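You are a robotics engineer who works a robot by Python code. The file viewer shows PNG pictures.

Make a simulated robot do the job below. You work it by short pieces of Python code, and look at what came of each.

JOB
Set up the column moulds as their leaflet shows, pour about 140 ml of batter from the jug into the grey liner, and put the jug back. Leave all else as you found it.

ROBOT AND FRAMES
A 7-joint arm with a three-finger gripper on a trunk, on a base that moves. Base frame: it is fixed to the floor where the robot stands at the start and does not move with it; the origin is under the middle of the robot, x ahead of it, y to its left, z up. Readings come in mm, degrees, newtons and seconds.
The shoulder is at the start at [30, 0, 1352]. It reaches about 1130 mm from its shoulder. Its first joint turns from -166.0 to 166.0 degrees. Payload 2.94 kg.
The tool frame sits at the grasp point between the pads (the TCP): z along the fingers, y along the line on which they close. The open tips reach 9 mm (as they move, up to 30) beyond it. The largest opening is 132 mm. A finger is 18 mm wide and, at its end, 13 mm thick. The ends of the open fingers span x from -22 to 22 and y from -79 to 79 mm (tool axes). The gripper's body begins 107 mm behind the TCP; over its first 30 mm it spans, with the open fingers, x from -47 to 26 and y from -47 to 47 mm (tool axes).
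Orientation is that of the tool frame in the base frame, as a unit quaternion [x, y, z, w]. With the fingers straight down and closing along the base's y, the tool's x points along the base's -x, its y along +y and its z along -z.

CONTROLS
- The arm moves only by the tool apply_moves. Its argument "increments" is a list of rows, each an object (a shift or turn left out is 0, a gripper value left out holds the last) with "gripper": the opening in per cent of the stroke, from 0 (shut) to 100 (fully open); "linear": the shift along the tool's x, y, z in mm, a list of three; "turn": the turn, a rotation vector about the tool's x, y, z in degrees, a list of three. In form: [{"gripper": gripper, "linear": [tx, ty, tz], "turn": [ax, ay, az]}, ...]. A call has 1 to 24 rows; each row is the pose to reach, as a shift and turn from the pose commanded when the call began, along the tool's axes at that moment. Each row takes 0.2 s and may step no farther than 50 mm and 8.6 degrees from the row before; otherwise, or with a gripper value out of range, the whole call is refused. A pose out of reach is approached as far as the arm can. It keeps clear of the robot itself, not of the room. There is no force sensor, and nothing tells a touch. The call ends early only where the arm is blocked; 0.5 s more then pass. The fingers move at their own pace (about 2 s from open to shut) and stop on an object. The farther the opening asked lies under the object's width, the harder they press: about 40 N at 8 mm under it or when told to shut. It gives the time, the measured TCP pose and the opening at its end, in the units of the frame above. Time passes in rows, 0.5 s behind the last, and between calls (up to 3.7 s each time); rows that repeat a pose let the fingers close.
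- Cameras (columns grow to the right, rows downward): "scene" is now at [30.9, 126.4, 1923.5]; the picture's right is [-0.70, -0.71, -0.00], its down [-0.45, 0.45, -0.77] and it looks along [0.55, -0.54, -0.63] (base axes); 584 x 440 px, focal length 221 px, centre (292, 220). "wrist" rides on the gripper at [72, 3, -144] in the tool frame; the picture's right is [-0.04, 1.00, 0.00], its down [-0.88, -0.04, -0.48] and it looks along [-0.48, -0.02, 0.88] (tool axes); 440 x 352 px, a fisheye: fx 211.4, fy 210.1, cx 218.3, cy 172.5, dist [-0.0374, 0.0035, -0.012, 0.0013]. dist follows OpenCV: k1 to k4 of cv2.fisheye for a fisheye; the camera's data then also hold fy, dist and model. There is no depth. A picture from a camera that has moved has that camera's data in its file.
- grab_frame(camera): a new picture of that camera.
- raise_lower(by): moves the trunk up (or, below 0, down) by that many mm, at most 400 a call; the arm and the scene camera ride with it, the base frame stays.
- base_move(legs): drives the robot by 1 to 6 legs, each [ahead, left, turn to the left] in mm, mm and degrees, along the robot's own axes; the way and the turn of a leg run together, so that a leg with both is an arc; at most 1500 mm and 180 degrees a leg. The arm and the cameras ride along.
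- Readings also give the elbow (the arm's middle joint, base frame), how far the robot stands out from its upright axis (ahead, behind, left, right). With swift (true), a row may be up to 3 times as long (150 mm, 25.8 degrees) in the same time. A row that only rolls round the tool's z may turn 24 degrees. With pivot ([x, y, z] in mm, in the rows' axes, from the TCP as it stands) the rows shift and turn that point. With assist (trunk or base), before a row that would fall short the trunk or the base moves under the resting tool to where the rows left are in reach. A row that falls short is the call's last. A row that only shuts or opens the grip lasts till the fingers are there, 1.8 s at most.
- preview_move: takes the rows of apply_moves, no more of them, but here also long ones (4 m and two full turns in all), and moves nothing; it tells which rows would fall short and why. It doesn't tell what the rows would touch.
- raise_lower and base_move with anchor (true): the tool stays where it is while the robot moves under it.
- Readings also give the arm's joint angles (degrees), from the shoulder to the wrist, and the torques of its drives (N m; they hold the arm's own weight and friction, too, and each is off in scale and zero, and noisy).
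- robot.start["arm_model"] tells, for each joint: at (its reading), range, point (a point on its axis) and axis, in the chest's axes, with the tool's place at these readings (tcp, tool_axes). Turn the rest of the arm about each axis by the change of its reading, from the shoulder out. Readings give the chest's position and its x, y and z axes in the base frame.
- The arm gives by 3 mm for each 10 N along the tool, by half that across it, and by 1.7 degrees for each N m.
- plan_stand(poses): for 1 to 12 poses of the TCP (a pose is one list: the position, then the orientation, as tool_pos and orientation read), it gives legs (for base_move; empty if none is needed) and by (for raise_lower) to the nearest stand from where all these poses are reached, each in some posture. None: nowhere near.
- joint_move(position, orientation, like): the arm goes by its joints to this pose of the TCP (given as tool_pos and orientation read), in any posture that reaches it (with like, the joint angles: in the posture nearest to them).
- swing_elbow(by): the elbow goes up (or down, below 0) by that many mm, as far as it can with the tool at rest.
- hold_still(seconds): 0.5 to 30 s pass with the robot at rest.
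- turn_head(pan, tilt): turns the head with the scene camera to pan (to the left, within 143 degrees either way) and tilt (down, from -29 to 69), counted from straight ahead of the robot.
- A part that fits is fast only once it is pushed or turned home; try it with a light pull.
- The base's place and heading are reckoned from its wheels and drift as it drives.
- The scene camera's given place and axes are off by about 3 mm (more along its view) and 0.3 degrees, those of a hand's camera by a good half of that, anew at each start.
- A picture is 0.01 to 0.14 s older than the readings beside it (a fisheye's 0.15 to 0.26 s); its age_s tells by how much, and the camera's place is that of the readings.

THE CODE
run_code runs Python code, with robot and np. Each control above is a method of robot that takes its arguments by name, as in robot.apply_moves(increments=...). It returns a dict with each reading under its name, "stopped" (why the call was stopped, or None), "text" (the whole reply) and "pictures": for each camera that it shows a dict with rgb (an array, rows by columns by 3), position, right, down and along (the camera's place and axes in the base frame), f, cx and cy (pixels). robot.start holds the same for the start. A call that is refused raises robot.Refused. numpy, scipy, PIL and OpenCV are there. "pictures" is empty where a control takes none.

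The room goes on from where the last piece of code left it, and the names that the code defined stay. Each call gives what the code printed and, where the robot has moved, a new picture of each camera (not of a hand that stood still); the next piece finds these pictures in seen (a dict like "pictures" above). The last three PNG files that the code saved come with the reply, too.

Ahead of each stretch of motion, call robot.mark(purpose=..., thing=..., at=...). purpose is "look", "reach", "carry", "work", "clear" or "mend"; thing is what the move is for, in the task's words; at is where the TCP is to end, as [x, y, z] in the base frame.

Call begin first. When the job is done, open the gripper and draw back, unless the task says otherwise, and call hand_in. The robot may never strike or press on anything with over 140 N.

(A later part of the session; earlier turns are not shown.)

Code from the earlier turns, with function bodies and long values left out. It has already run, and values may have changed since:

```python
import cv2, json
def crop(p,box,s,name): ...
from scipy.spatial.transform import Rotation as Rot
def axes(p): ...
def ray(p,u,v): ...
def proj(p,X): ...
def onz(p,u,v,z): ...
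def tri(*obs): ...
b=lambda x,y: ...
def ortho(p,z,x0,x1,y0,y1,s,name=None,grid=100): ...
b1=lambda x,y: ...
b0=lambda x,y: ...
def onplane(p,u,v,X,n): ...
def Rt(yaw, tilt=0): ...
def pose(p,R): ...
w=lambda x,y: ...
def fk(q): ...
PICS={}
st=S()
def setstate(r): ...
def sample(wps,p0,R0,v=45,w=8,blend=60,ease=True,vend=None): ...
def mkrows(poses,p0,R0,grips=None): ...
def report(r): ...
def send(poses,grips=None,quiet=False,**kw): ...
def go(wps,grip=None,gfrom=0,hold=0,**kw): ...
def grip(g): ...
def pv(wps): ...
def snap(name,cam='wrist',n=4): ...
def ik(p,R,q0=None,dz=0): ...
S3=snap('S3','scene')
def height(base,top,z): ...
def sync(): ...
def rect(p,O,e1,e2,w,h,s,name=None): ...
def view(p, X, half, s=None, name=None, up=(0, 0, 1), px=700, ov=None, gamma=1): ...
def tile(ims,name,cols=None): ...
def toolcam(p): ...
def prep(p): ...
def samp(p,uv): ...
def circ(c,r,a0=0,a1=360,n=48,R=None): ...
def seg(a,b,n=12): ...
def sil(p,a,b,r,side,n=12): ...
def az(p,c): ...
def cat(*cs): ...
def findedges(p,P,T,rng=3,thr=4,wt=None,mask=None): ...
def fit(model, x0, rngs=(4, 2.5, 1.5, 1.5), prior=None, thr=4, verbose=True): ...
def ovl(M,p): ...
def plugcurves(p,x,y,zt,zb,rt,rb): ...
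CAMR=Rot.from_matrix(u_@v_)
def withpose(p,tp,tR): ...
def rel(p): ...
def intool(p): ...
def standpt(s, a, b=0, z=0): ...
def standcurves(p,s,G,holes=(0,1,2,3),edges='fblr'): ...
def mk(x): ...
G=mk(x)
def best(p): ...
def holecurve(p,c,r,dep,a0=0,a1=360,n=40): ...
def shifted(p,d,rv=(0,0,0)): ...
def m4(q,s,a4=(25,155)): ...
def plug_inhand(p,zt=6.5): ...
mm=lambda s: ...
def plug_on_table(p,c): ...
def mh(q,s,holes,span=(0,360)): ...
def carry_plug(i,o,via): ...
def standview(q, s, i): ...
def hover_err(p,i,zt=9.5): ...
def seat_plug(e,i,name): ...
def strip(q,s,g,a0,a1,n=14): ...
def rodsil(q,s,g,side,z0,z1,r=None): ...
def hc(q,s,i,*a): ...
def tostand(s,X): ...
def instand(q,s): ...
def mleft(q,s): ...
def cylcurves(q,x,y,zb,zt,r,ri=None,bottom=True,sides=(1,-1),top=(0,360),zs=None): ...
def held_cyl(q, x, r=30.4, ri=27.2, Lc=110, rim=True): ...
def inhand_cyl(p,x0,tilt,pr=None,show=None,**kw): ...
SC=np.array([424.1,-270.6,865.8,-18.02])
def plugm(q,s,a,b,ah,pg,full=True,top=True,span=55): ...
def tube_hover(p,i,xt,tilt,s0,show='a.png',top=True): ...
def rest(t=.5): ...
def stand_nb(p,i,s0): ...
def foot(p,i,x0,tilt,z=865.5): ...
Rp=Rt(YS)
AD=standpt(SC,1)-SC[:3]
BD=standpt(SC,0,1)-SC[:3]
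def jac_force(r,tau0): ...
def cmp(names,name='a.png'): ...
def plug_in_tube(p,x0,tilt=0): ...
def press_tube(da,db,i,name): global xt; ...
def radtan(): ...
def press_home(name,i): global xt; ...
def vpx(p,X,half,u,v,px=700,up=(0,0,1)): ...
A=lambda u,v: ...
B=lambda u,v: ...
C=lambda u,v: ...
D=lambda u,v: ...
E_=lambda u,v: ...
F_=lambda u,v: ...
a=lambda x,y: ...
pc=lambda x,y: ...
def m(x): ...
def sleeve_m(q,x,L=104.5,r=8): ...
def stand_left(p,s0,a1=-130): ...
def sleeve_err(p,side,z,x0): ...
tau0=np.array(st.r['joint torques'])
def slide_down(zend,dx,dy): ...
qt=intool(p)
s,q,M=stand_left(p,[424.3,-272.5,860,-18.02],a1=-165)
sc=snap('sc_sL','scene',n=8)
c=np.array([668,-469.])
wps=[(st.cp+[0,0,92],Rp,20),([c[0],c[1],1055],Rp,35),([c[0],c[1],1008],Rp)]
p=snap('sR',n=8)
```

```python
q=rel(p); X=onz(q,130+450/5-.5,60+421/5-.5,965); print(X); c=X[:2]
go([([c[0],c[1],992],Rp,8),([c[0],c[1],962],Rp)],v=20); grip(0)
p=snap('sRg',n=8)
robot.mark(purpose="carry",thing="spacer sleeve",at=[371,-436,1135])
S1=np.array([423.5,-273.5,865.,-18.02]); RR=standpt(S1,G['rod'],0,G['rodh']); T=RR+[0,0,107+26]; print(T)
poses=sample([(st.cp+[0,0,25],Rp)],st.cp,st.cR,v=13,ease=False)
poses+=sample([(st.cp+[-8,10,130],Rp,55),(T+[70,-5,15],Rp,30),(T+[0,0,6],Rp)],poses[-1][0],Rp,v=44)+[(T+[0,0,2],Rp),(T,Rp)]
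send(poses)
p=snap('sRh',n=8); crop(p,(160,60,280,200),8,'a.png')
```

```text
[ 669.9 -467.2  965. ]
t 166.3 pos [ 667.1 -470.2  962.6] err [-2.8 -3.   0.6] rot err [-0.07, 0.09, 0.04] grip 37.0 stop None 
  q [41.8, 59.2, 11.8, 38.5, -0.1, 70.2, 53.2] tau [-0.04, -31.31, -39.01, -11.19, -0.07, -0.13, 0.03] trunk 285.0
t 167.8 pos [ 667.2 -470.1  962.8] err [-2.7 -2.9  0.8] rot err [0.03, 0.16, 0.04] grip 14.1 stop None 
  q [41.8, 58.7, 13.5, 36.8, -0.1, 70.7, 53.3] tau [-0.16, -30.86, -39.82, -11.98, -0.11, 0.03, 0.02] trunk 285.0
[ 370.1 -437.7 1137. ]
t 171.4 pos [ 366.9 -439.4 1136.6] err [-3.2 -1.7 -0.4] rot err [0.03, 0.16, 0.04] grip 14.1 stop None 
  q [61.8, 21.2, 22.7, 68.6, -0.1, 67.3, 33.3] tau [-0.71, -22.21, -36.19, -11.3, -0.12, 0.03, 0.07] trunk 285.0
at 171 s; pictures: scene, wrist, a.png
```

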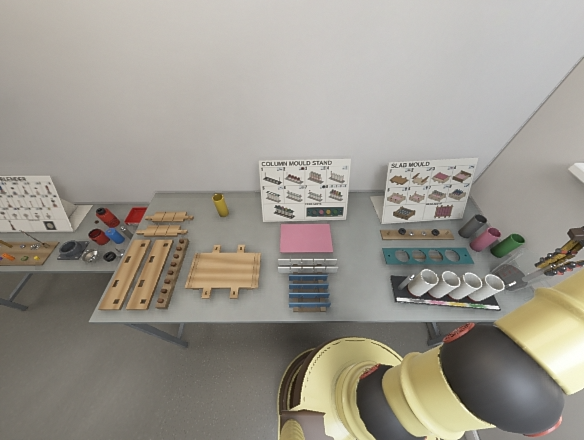

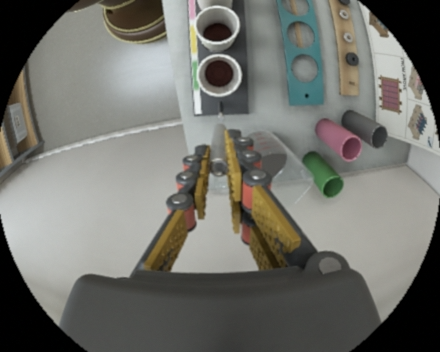

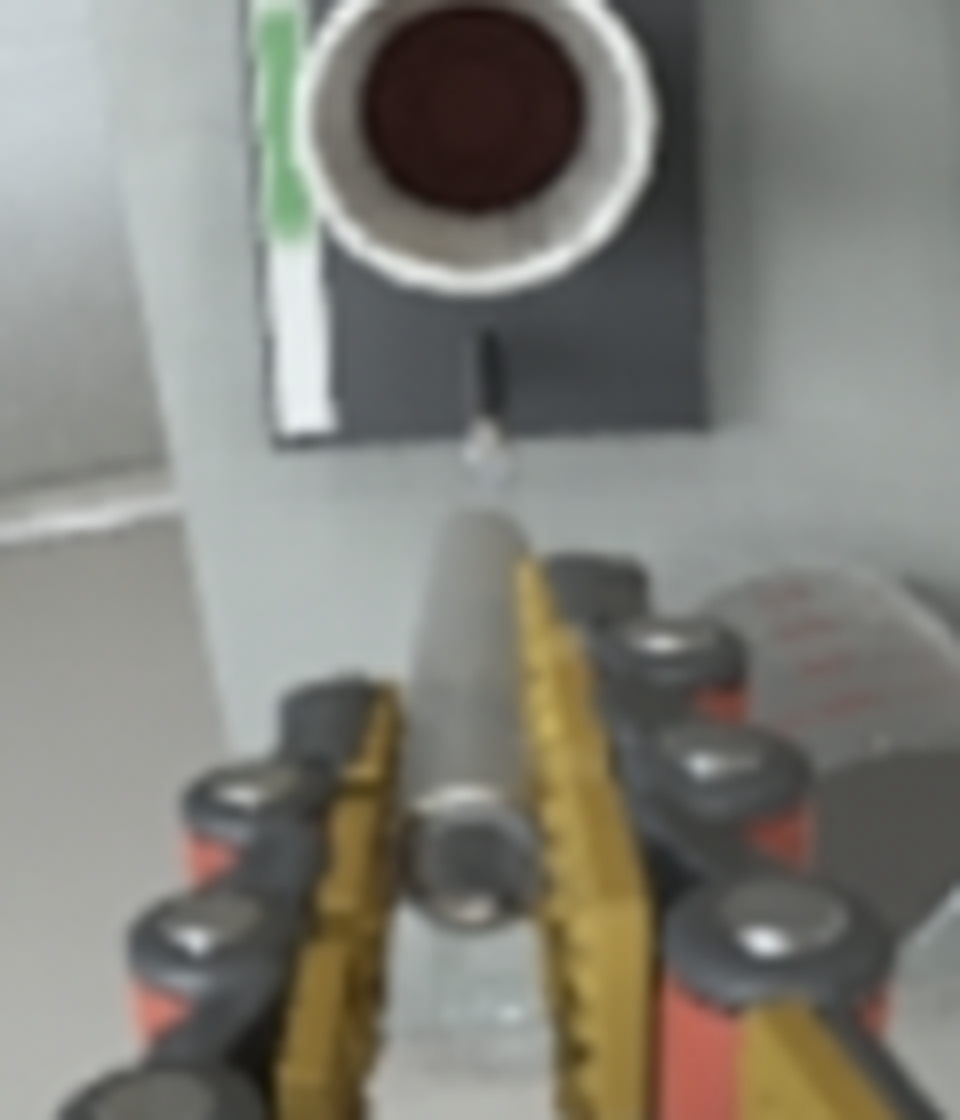

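```python
def stand_right(p,s0):
    q=rel(p)
    def m(s): return strip(q,s,G,152,190,10)+[(q,seg(standpt(s,G['SL'],-42),standpt(s,G['SL'],-49),8)),(q,seg(standpt(s,188,G['so']),standpt(s,150,G['so']),8)),(q,seg(standpt(s,G['L'],-35),standpt(s,G['L'],-12),8)),(q,seg(standpt(s,G['L'],12),standpt(s,G['L'],50),10)),(q,seg(standpt(s,0,G['bb']),standpt(s,150,G['bb']),10))]
    s=fit(m,s0,rngs=(2.5,1.5,1.2,1),prior=lambda x:np.r_[(x[3]-SC[3])/.1,(x[2]-s0[2])/1.5]); return s,q,m(s)+[(q,circ(standpt(s,G['rod'],0,G['rodh']),3,n=12))]
_sm=sleeve_m
sleeve_m=lambda q,x:_sm(q,x,108.5,7.9)
d,xs_=sleeve_err(p,1,865,[0,0,-2,0,0])
print(_sm(intool(PICS['sLh']),fit(lambda x:sleeve_m(intool(PICS['sLh']),x)[0],[1,0,-2,0,0],rngs=(2.5,1.5,1.2),prior=lambda x:np.r_[(x[2]+2)/1,x[3:]/.7]),108.5)[1])
```

```text
fit [427.5, -269.97, 863.13, -17.98] sd [0.26, 0.31, 1.02, 0.09] n 64 / 64 med 0.12
fit [0.03, 0.3, -1.65, -0.74, -1.23] sd [0.57, 0.25, 0.95, 0.18, 0.21] n 37 / 48 med 0.15
foot rel rod tip [7.01, -1.45, 28.05] in tool [ -2.3   1.7 106.8]
fit [1.01, -0.03, -1.74, -0.4, -0.48] sd [0.56, 0.23, 0.94, 0.18, 0.21] n 40 / 48 med 0.2
[  0.1   0.7 106.8]
at 171 s; pictures: a.png
```

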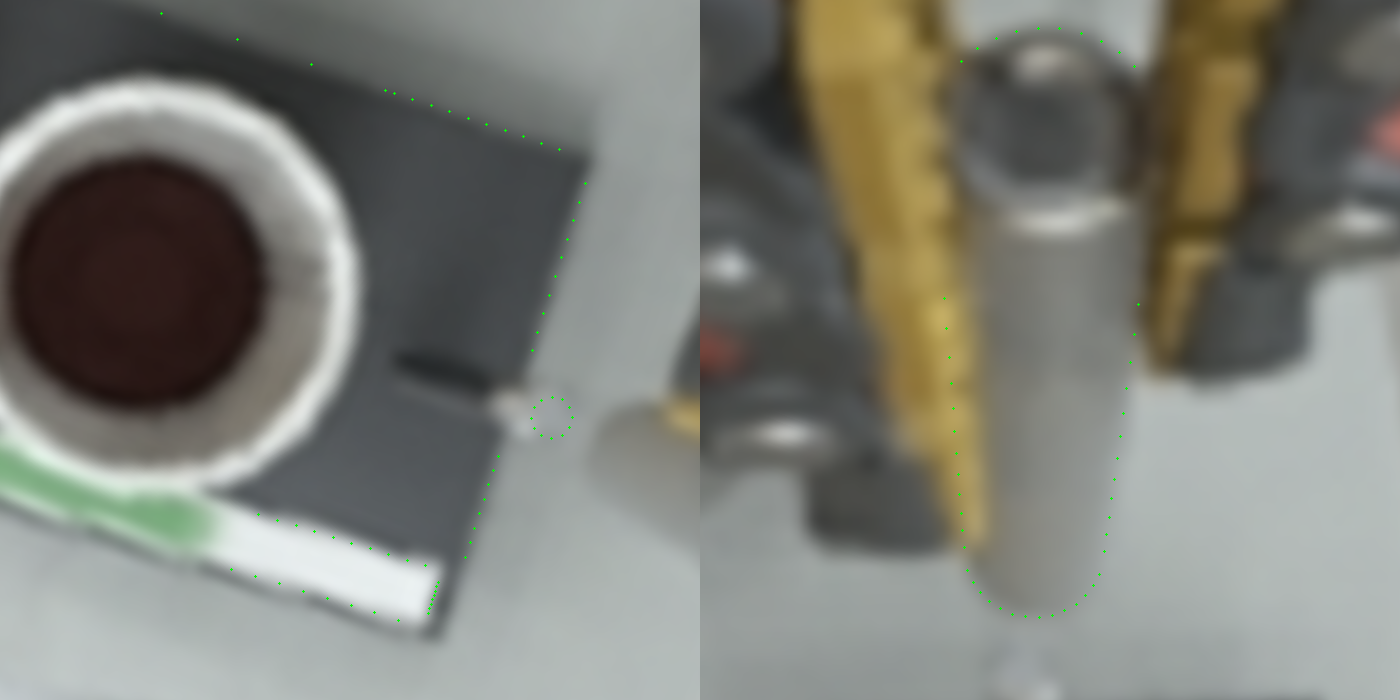

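```python
c0=st.cp-6.4*AD+1.0*BD
send([(c0+[0,0,-8],Rp),(c0+[0,0,-18],Rp),(c0+[0,0,-21.5],Rp),(c0+[0,0,-22],Rp)])
p=snap('sRh2',n=8)
def stand_right(p,s0):
    q=rel(p)
    def m(s): return strip(q,s,G,152,190,10)+[(q,seg(standpt(s,G['SL'],-42),standpt(s,G['SL'],-49),8)),(q,seg(standpt(s,188,G['so']),standpt(s,150,G['so']),8)),(q,seg(standpt(s,G['L'],-35),standpt(s,G['L'],-12),8)),(q,seg(standpt(s,G['L'],12),standpt(s,G['L'],50),10)),(q,seg(standpt(s,0,G['bb']),standpt(s,150,G['bb']),10))]
    s=fit(m,np.array(s0)+[2.5,2,0,0],rngs=(2.5,1.5,1.2,1),prior=lambda x:np.r_[(x[3]-SC[3])/.1,(x[2]-s0[2])/1.5]); return s,q,m(s)+[(q,circ(standpt(s,G['rod'],0,G['rodh']),3,n=12))]
d,xs_=sleeve_err(p,1,864,[0,0,-1,-.7,-1.2])
```

```text
t 172.7 pos [ 369.2 -432.2 1114.3] err [-3.8 -0.2 -0.7] rot err [0.03, 0.16, 0.04] grip 14.1 stop None 
  q [61.3, 20.9, 24.1, 70.1, -0.1, 64.7, 33.8] tau [-0.34, -22.71, -36.54, -11.74, -0.07, 0.03, -0.03] trunk 285.0
fit [425.88, -270.3, 861.74, -17.95] sd [0.26, 0.32, 0.99, 0.09] n 64 / 64 med 0.13
fit [-0.5, 0.42, -0.76, -0.87, -1.23] sd [0.58, 0.27, 0.96, 0.22, 0.22] n 40 / 48 med 0.27
foot rel rod tip [0.36, 1.24, 6.56] in tool [ -2.8   2.1 107.7]
at 173 s; pictures: scene, wrist, a.png
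```

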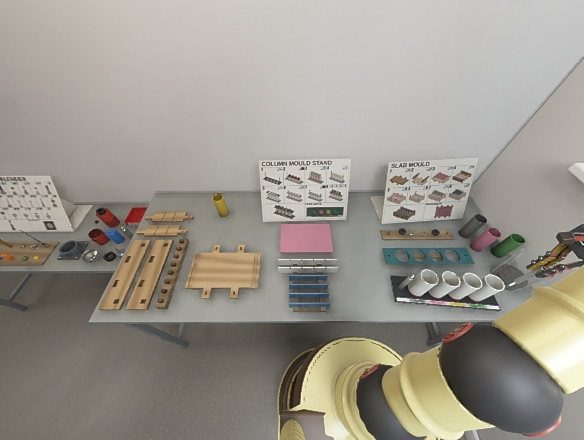

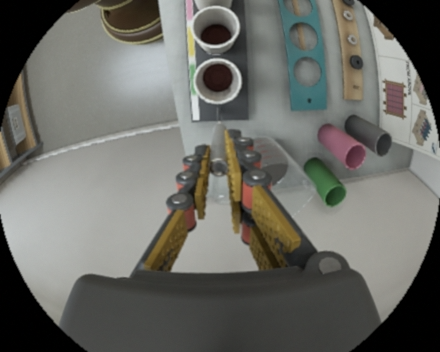

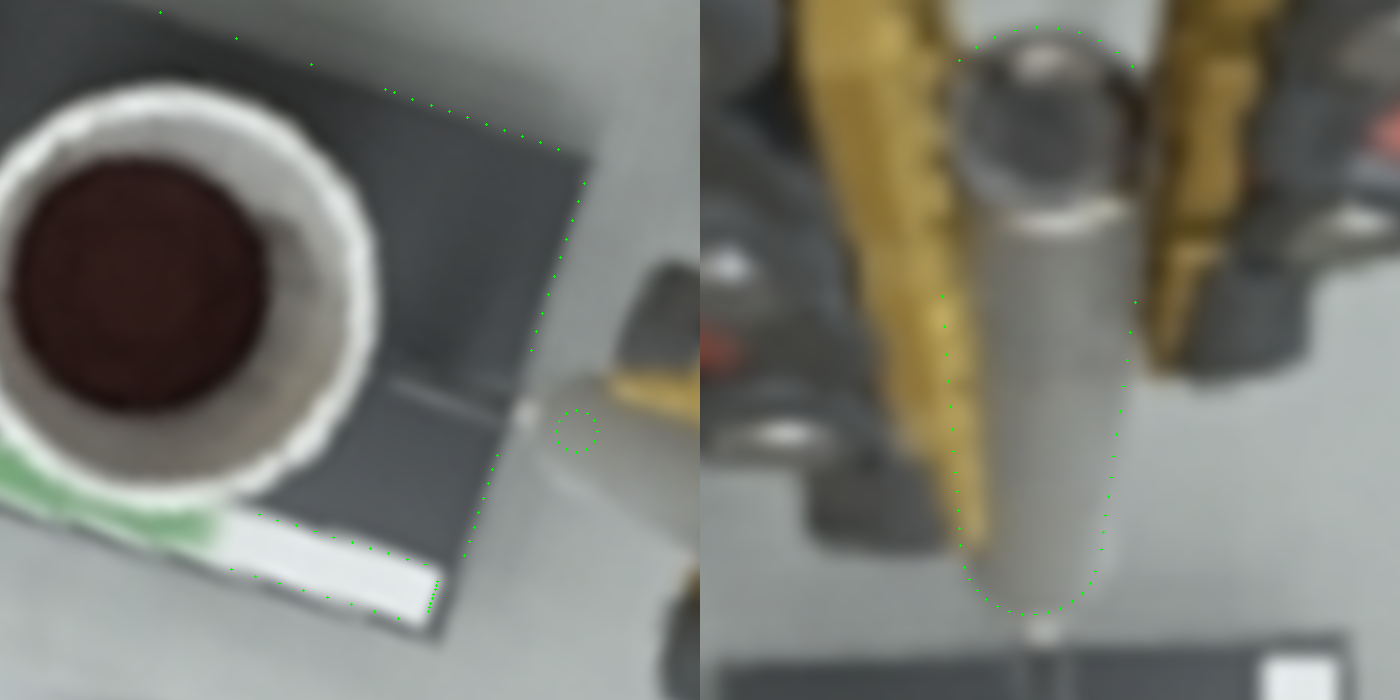

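```python
tau0=np.array(st.r['joint torques']); c0=st.cp.copy()
robot.mark(purpose="work",thing="spacer sleeve",at=[372,-433,973])
r=send([(c0+[0,0,-z],Rp) for z in (3,7,11.5)]); F=jac_force(r,tau0); print('F',F)
if F<3.5:
    tau0=np.array(st.r['joint torques'])
    ok=slide_down(972.5,-1.2-.3,-.3-1.2)
p=snap('sRd',n=8); crop(p,(130,30,310,270),4,'a.png')
```

```text
t 173.6 pos [ 369.4 -432.8 1103.3] err [-3.6 -0.8 -0.2] rot err [-0.13, 0.19, 0.04] grip 14.1 stop None 
  q [61.2, 21.1, 24.7, 70.5, -0.3, 63.3, 33.9] tau [-1.16, -23.14, -36.0, -10.87, 0.01, 0.11, 0.12] trunk 285.0
F 0.3984420379310564
t 174.3 pos [ 370.9 -432.9 1091.9] err [-2.  -0.8  0.4] rot err [-0.08, 0.51, 0.04] grip 14.1 stop None 
  q [61.2, 21.6, 25.3, 70.8, -0.3, 62.1, 33.9] tau [0.02, -23.02, -35.78, -10.67, 0.11, 0.12, -0.05] trunk 285.0
F 0.3091339364412762
t 176.1 pos [ 369.6 -433.9  972.5] err [-1.9 -0.4  0. ] rot err [-0.07, 0.09, 0.04] grip 14.1 stop None 
  q [61.4, 27.1, 30.2, 71.5, 0.0, 50.9, 33.6] tau [0.1, -22.85, -33.55, -8.91, -0.18, 0.26, -0.01] trunk 285.0
at 176 s; pictures: scene, wrist, a.png
```

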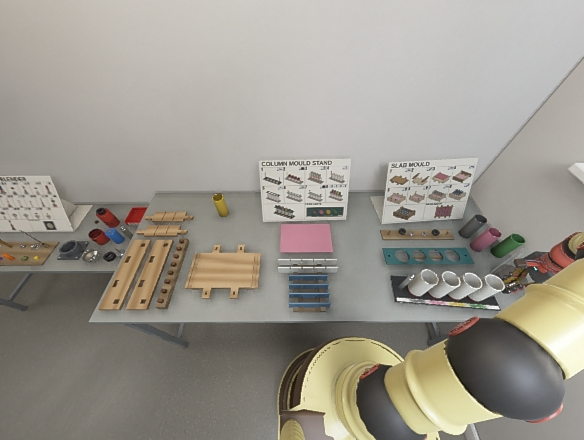

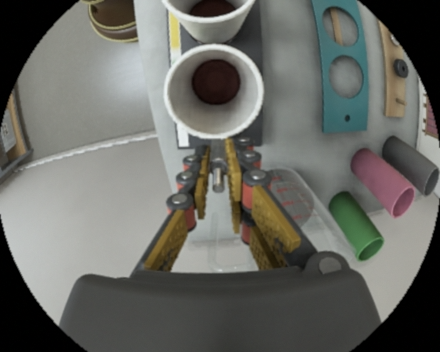

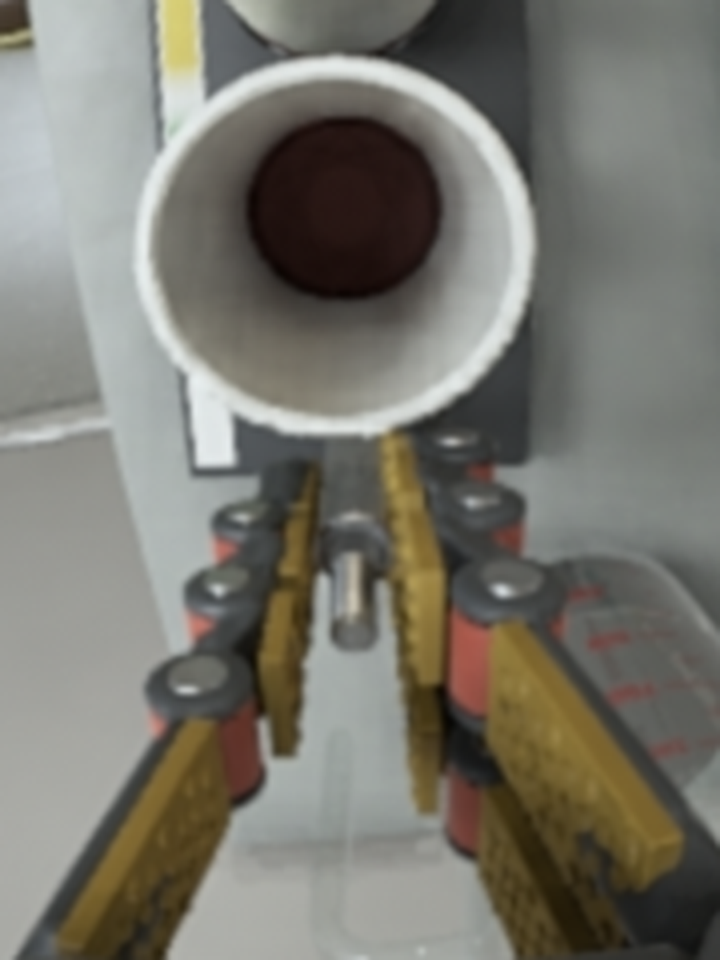

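```python
robot.mark(purpose="clear",thing="spacer sleeve",at=[371,-433,1050])
grip(28); snap('sRrel',n=8)
bp={n:best(PICS[n]) for n in PICS if 'dist' in PICS[n]}
print(tri((bp['w1'],941/3.2-.5,525/3.2-.5),(bp['h1'],1083/3-.5,237/3-.5),(bp['sL'],130+20/5-.5,60+277/5-.5)))
print(tri((bp['h4'],1125/3.2-.5,515/3.2-.5),(bp['sR'],130+70/5-.5,60+458/5-.5),(bp['sL'],130+275/5-.5,60+1033/5-.5)))
tile([view(bp['h1'],[620,-200,868],90),view(bp['h4b'],[565,-420,868],90),view(bp['sLg'],[620,-200,868],90),view(bp['sR'],[565,-420,868],90)],'a.png',2)
```

```text
t 177.6 pos [ 370.1 -434.6  972.2] err [-1.4 -1.1 -0.3] rot err [0.03, 0.16, 0.04] grip 36.8 stop None 
  q [61.3, 27.3, 30.2, 71.3, -0.1, 51.0, 33.7] tau [-0.68, -23.58, -35.66, -10.07, -0.14, 0.06, 0.03] trunk 285.0
(array([ 618.6, -142.1,  867.9]), [array([-0.1,  0.5]), array([-0.6,  0. ]), array([-0.3, -0.2])])
(array([ 544.2, -473.6,  868.3]), [array([-0.2, -0.2]), array([-0.5,  0. ]), array([0.5, 0.1])])
at 178 s; pictures: scene, wrist, a.png
```

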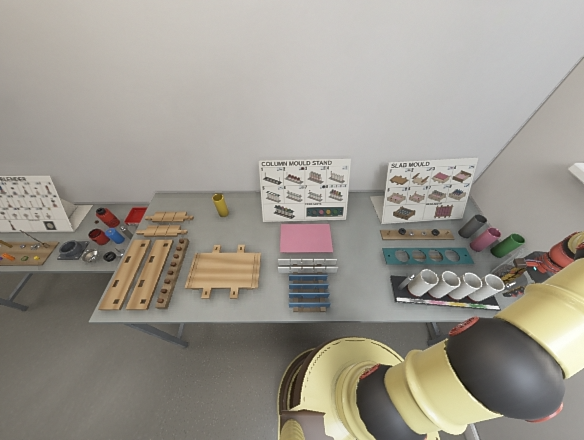

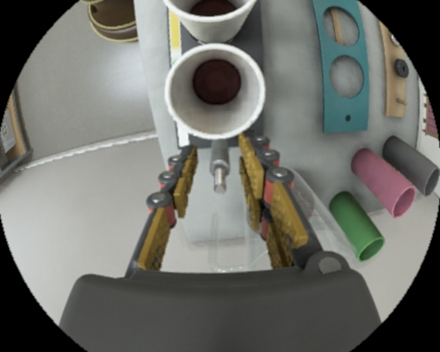

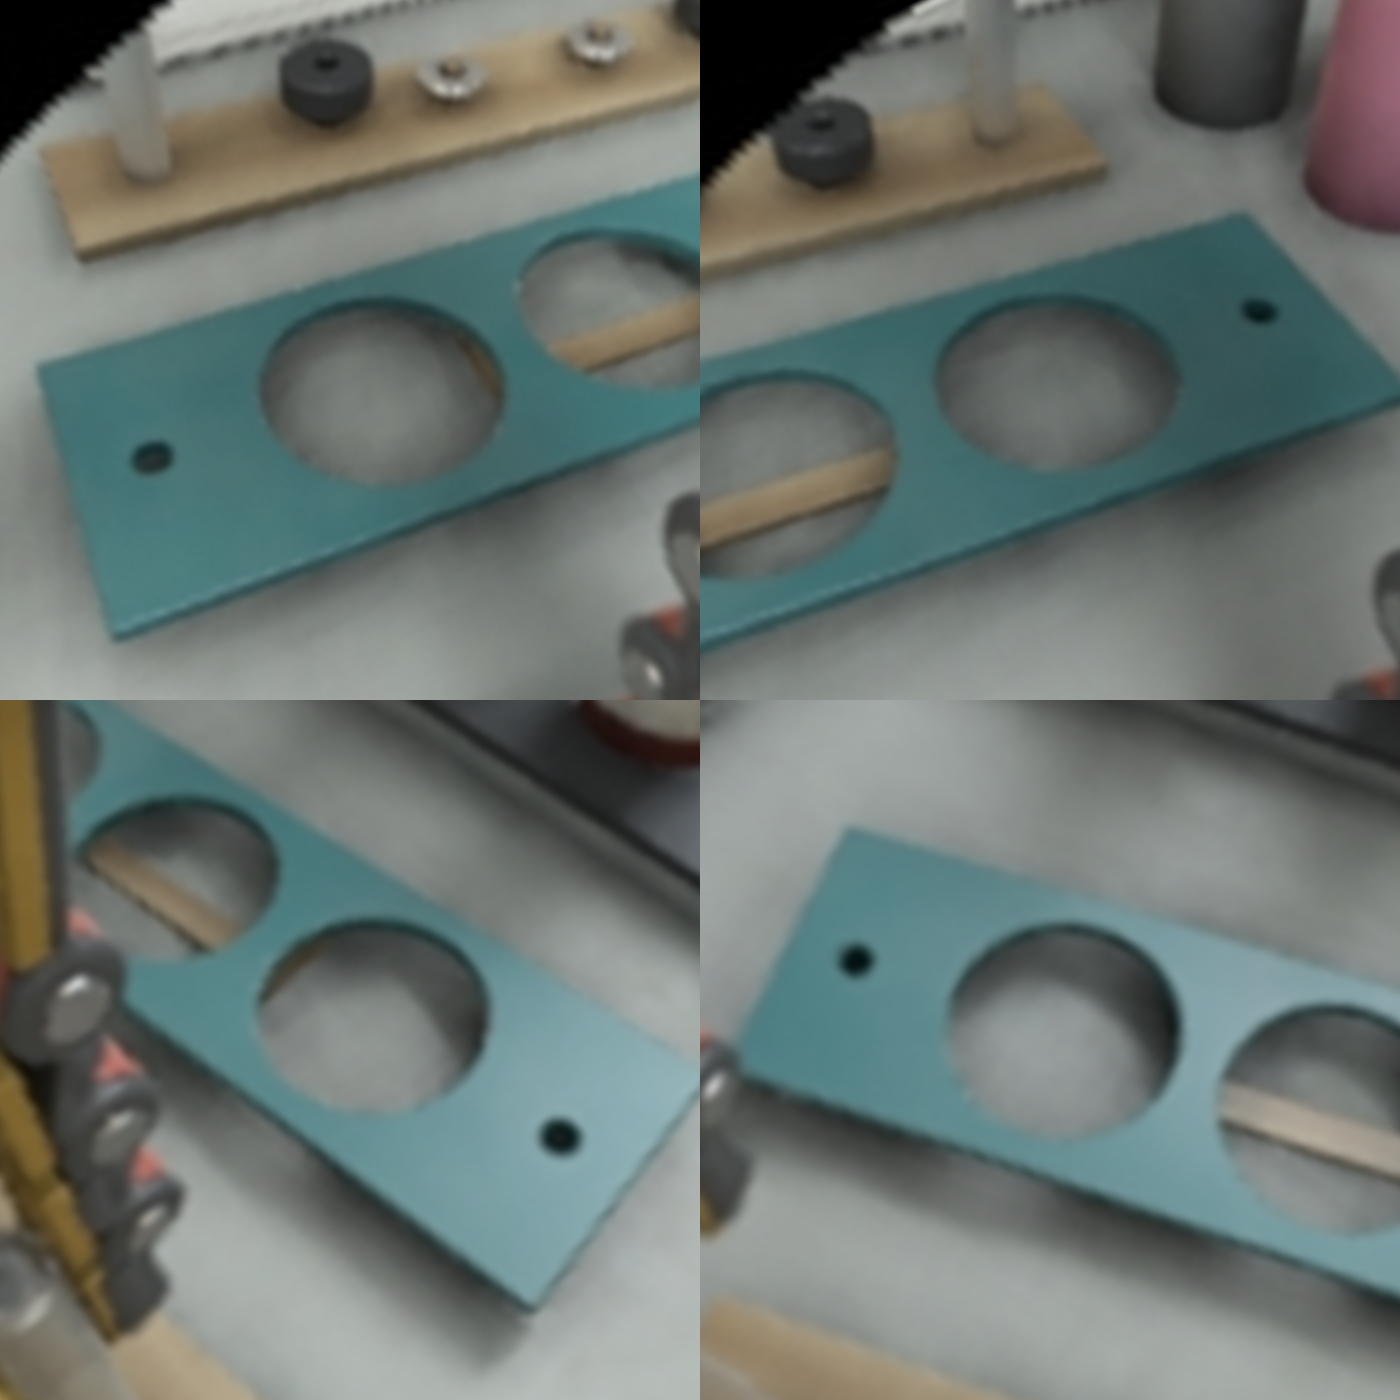

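```python
qt=intool(PICS['pa'])
for w_,(u,v) in ((132,(138.4,157.2)),(82,(169.7,147.8)),(58,(183,146)),(37,(196,145.4))): print(w_,onplane(qt,u-.5,v-.5,np.array([9.,0,0]),np.array([1.,0,0])))
robot.mark(purpose="reach",thing="top plate",at=[583,-306,886])
RP=Rt(-102.65); c=np.array([583.3,-305.8])
go([(st.cp+[0,0,90],Rp,20),([c[0]-30,c[1]-15,1055],RP,60),([c[0],c[1],1000],RP,30),([c[0],c[1],945],RP)],grip=84,gfrom=3,v=45,hold=1)
p=snap('pl',n=8); crop(p,(90,0,350,280),4,'a.png')
```

```text
132 [  9.  -65.7   6.3]
82 [  9. -42.  23.]
58 [  9.  -30.5  25.4]
37 [  9.  -19.1  25.1]
t 180.2 pos [ 580.1 -307.3  945. ] err [-3.2 -1.5  0. ] rot err [0.04, 0.32, -0.1] grip 110.9 stop None 
  q [39.8, 26.2, 32.3, 74.5, -0.2, 47.0, 50.2] tau [-0.04, -23.9, -34.51, -9.37, 0.03, -0.14, -0.04] trunk 285.0
at 180 s; pictures: scene, wrist, a.png
```

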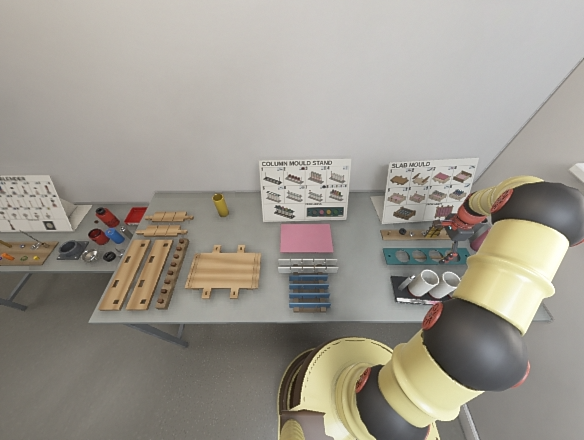

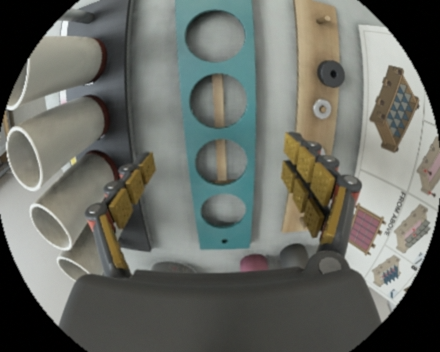

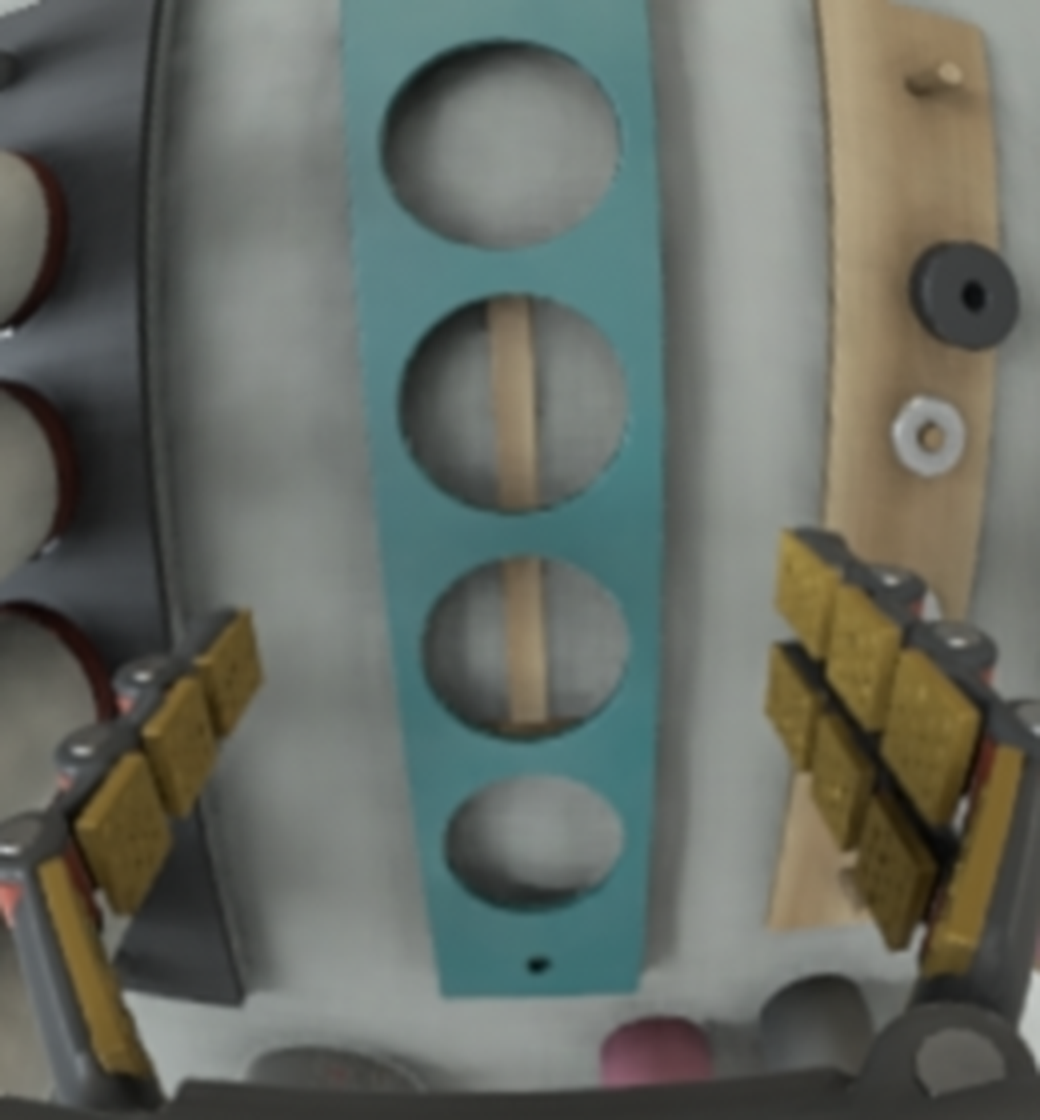

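```python
TP=dict(r=31.5,t=4,w=42.5,L=197.5,rs=4.7)
def platem(q,s,g,holes=(0,1,2,3),ar=((-150,190),),end=True):
    M=[(q,holecurve(q,standpt(s,(i-1.5)*75),g['r'],g['t'])) for i in holes]
    for a0,a1 in ar: M+=[(q,seg(standpt(s,a0,sg*g['w']),standpt(s,a1,sg*g['w']),20)) for sg in (-1,1)]
    if end: M+=[(q,seg(standpt(s,g['L'],-38),standpt(s,g['L'],38),10)),(q,circ(standpt(s,172.7),g['rs'],n=10))]
    return M
q=rel(p); mk=lambda x:dict(r=x[4],t=x[5],w=x[6],L=x[7],rs=x[8])
m=lambda x:platem(q,x[:4],mk(x))
x=fit(m,[583,-306,868,-12.65,31.5,4,42.5,197.5,4.7],rngs=(4,2.5,1.5,1.2)); TP=mk(x); sp=x[:4].copy()
tile([view(q,standpt(sp,-80),90,ov=ovl(m(x),q),up=(1,0,0)),view(q,standpt(sp,100),90,ov=ovl(m(x),q),up=(1,0,0))],'a.png')
```

```text
fit [584.2, -306.43, 861.55, -12.67, 31.44, 0.17, 40.29, 212.62, 3.98] sd [0.06, 0.09, 0.29, 0.04, 0.08, 0.43, 0.11, 1.19, 0.28] n 207 / 220 med 0.15
at 180 s; pictures: a.png
```

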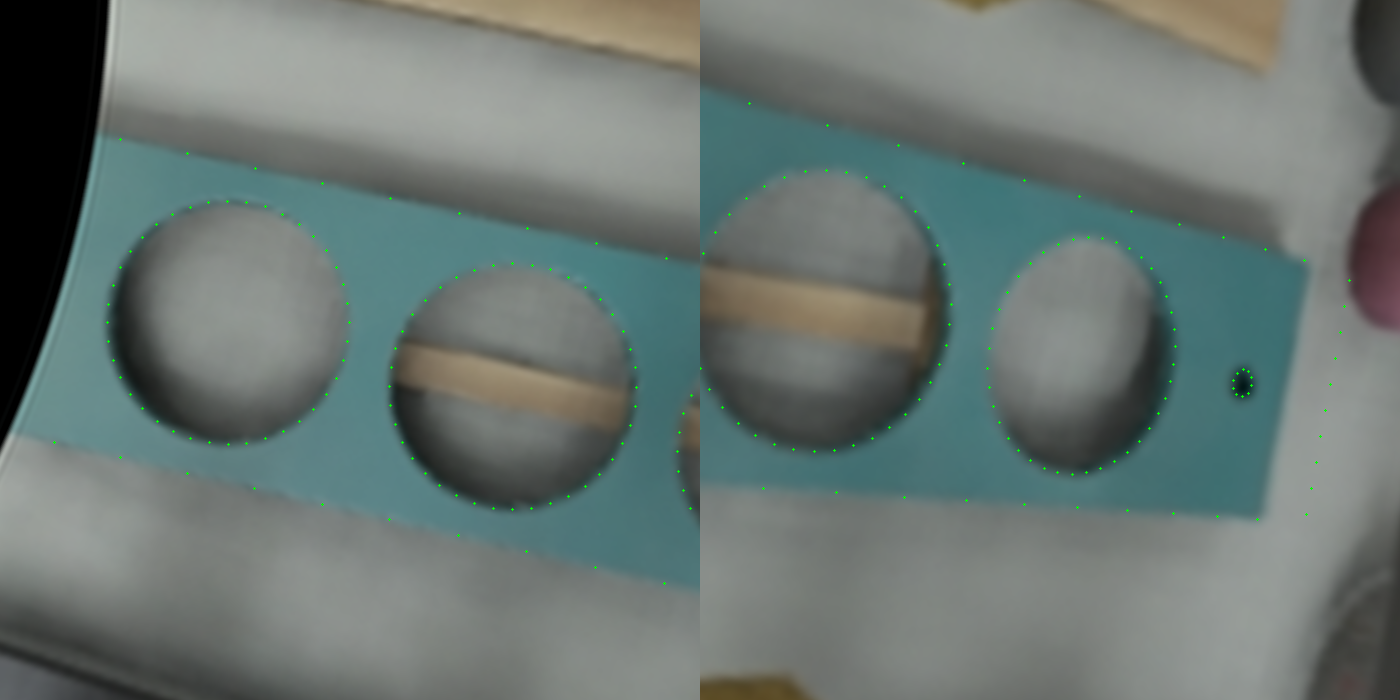

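```python
TP.update(L=197.5,t=.2)
RP=Rt(sp[3]-90)
go([([sp[0],sp[1],910],RP,10),([sp[0],sp[1],878.5],RP)],v=25); grip(52)
p=snap('plg',n=8); crop(p,(90,0,350,280),4,'a.png')
def plate_inhand(p,x0,holes=(1,2,3),ar=((-115,-45),(70,150)),pr=1.):
    # pose in a frame that is the tool frame turned upright (x,y,z, heading, pitch, roll)
    q0=withpose(p,np.zeros(3),Rt(-90))
    def cam(x):
        R=Rot.from_euler('xy',[x[4],x[5]],degrees=True); q=dict(q0); q['position']=R.inv().apply(q0['position']-x[:3])+x[:3]
        for k in ('right','down','along'): q[k]=R.inv().apply(q0[k])
        return q
    def m(x):
        q=cam(x); s=x[:4]
        return platem(q,s,TP,holes=holes,ar=ar,end=False)+[(q,circ(standpt(s,-112.5),TP['r'],-170,-10,20))]
    x=fit(m,x0,rngs=(3,2,1.5,1.2),prior=lambda x:np.r_[x[4:6]/pr])
    return x,cam(x),m(x)
xp,q,M=plate_inhand(p,[0,0,-17,0,0,0]); view(q,standpt(xp,-10),130,ov=ovl(M,q),up=(1,0,0),name='b.png',px=1000);
```

```text
t 181.6 pos [ 582.5 -309.2  879.3] err [-1.7 -2.8  0.8] rot err [-0.05, 0.25, -0.24] grip 110.9 stop None 
  q [39.7, 31.4, 34.3, 72.6, -0.2, 41.6, 50.2] tau [-0.56, -23.68, -34.17, -8.9, -0.07, -0.13, 0.06] trunk 289.0
t 183.0 pos [ 580.3 -308.4  877.6] err [-3.9 -2.  -0.9] rot err [0.0, 0.0, -0.24] grip 79.6 stop None 
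  q [39.9, 31.3, 34.4, 72.7, 0.1, 41.4, 49.9] tau [-0.21, -23.59, -34.37, -8.63, 0.05, 0.1, -0.11] trunk 289.0
fit [-0.23, -0.49, -13.33, -0.18, -0.08, 0.52] sd [0.06, 0.07, 0.13, 0.03, 0.07, 0.3] n 216 / 220 med 0.16
at 183 s; pictures: scene, wrist, a.png, b.png
```

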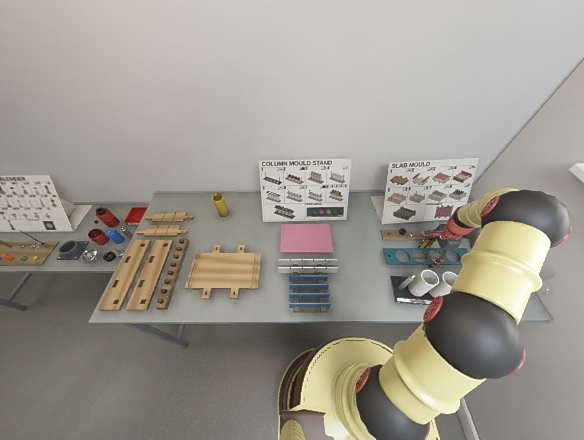

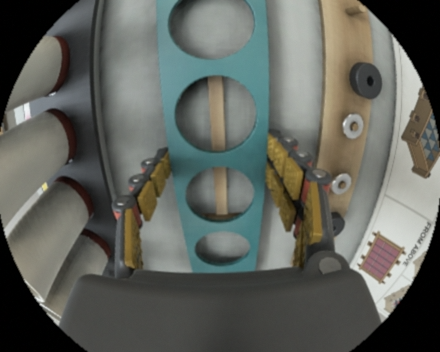

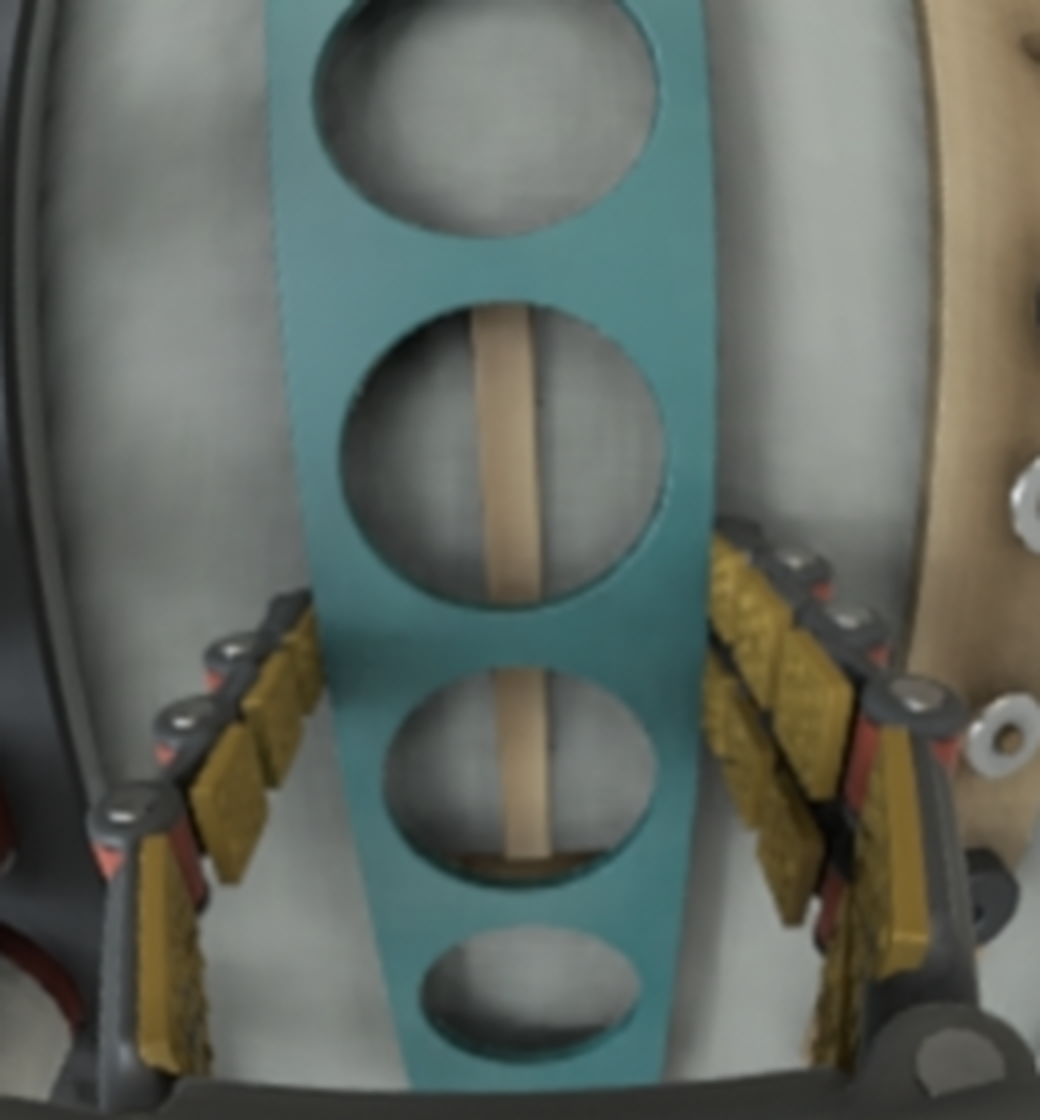

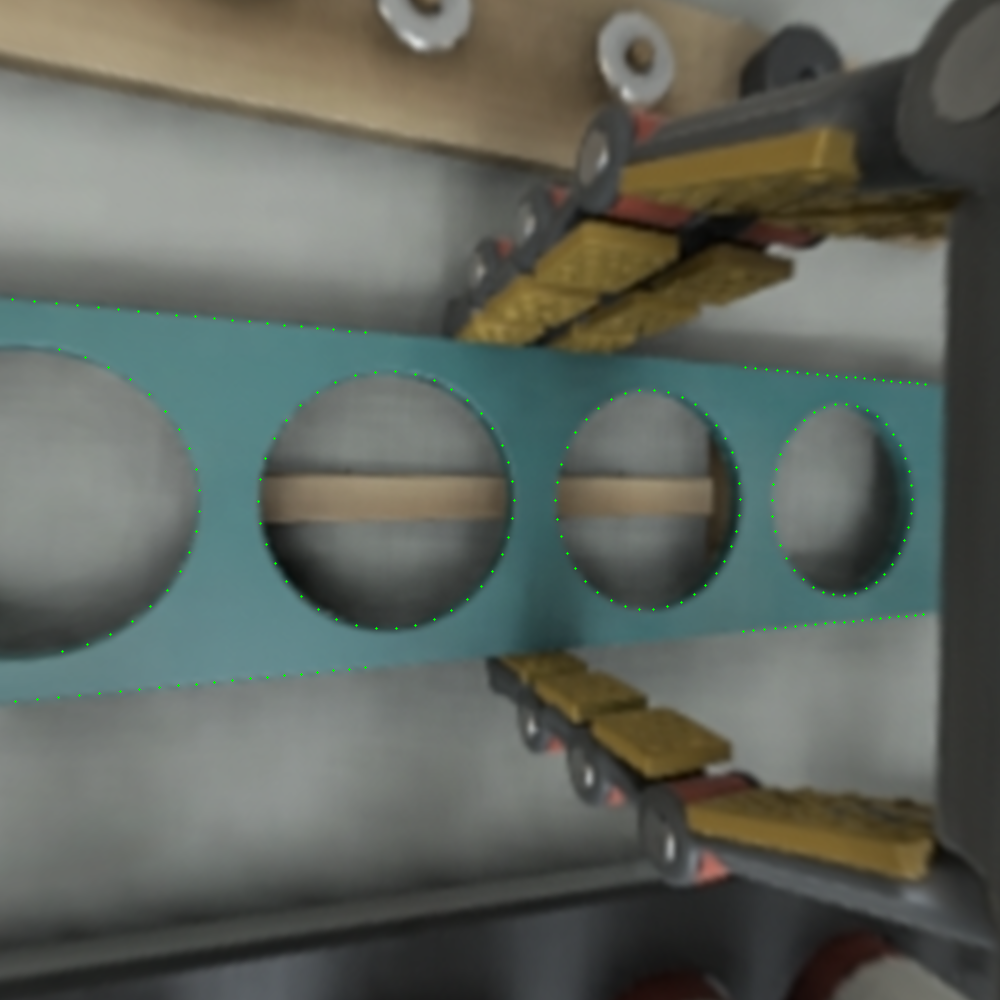

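```python
def enh(im,k=3):
    f=im.astype(float); b=cv2.GaussianBlur(f,(0,0),25); return np.clip(b+(f-b)*k,0,255).astype('u1')
JV=[(bp['w1'],[413,-580,930],130),(bp['sR'],[413,-580,930],130),(bp['sRh2'],[413,-580,930],130),(S3,[413,-580,930],130)]
tile([enh(view(*v)) for v in JV],'a.png',2)
```

```text
at 183 s; pictures: a.png
```

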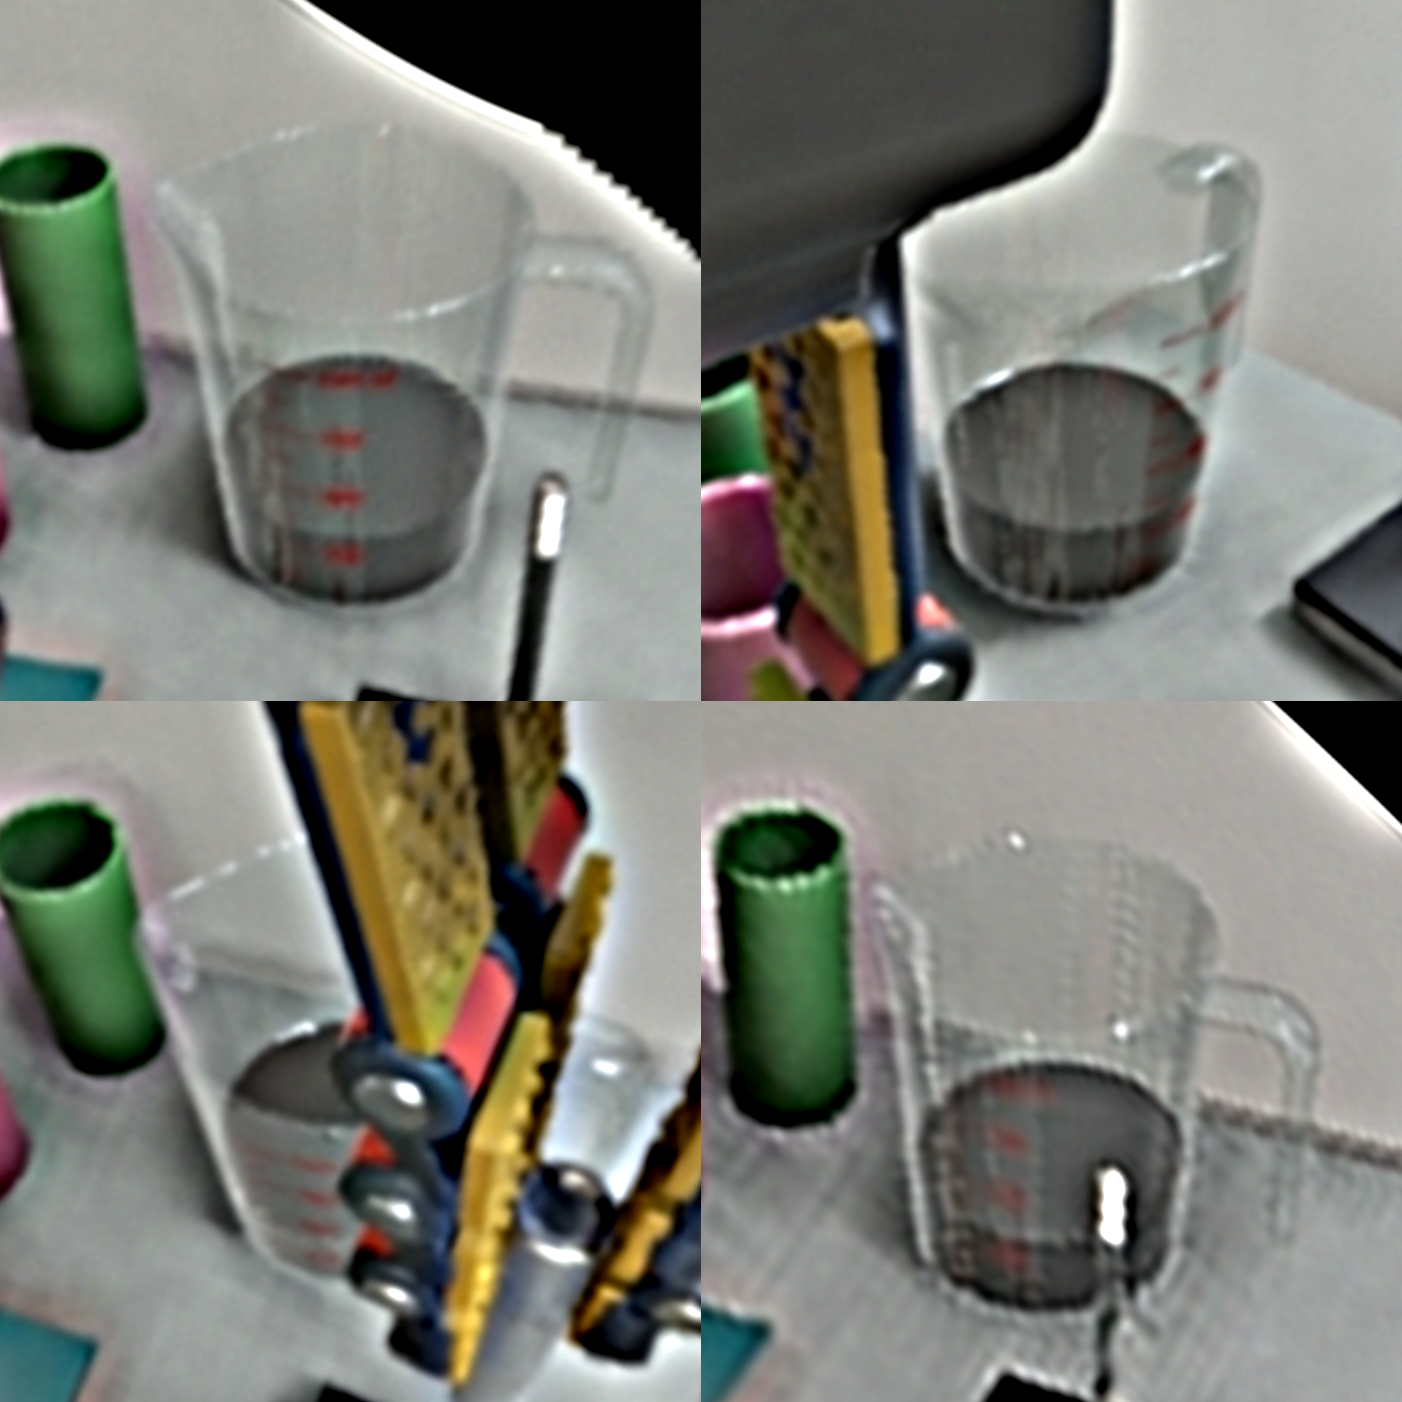

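```python
J=lambda k,u,v:vpx(*JV[k],u-700*(k%2),v-700*(k//2))
print('spout',tri(J(0,165,190),J(2,143,922),J(3,880,882)))
print('handle tip',tri(J(0,600,498),J(3,1282,1238)),'handle corner',tri(J(0,632,283),J(3,1298,1035),J(1,1228,178)))
print('rim',[onz(*J(0,u,v),z) for z in (1000,) for u,v in ((330,318),(390,125),(533,215),(220,270))])
```

```text
spout (array([ 474.7, -572.8, 1005.1]), [array([-0. ,  0.8]), array([-1.4,  0.3]), array([-0.4, -0.2])])
handle tip (array([ 319.9, -546.7,  881.6]), [array([ 0.5, -0.2]), array([ 0.4, -0.1])]) handle corner (array([ 319.5, -555.2,  971.8]), [array([ 1.6, -0.8]), array([ 0.4, -0.2]), array([-0.1,  1.3])])
rim [array([ 420.7, -507.2, 1000. ]), array([ 397.3, -622.9, 1000. ]), array([ 354.4, -560.6, 1000. ]), array([ 453.7, -532.2, 1000. ])]
at 183 s; pictures: none, as the robot has not moved
```

```python
robot.mark(purpose="carry",thing="top plate",at=[425,-272,1028])
S1=np.array([424.8,-272.3,864.5,-18.0]); RQ=Rt(S1[3]-90-xp[3]+.15)
T=np.r_[S1[:2],1004+17.5+7]-np.r_[Rot.from_euler('z',S1[3],degrees=True).apply([xp[0],xp[1],0])[:2],0]; print(T)
poses=sample([(st.cp+[0,0,20],RP)],st.cp,st.cR,v=12,ease=False)
poses+=sample([(st.cp+[0,0,172],RP,30),(T+[0,0,20],RQ,15),(T+[0,0,5],RQ)],poses[-1][0],RP,v=36)+[(T+[0,0,1],RQ),(T,RQ)]
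send(poses)
p=snap('plh',n=8); crop(p,(110,0,330,280),4.5,'a.png')
```

```text
[ 425.2 -271.9 1028.5]
t 186.2 pos [ 421.7 -273.4 1030.1] err [-3.5 -1.5  1.6] rot err [-0.25, -0.04, 0.01] grip 79.6 stop None 
  q [51.3, 5.8, 34.7, 92.7, 0.0, 46.4, 43.4] tau [-0.66, -17.29, -33.09, -9.97, -0.02, -0.03, 0.06] trunk 289.0
at 186 s; pictures: scene, wrist, a.png
```

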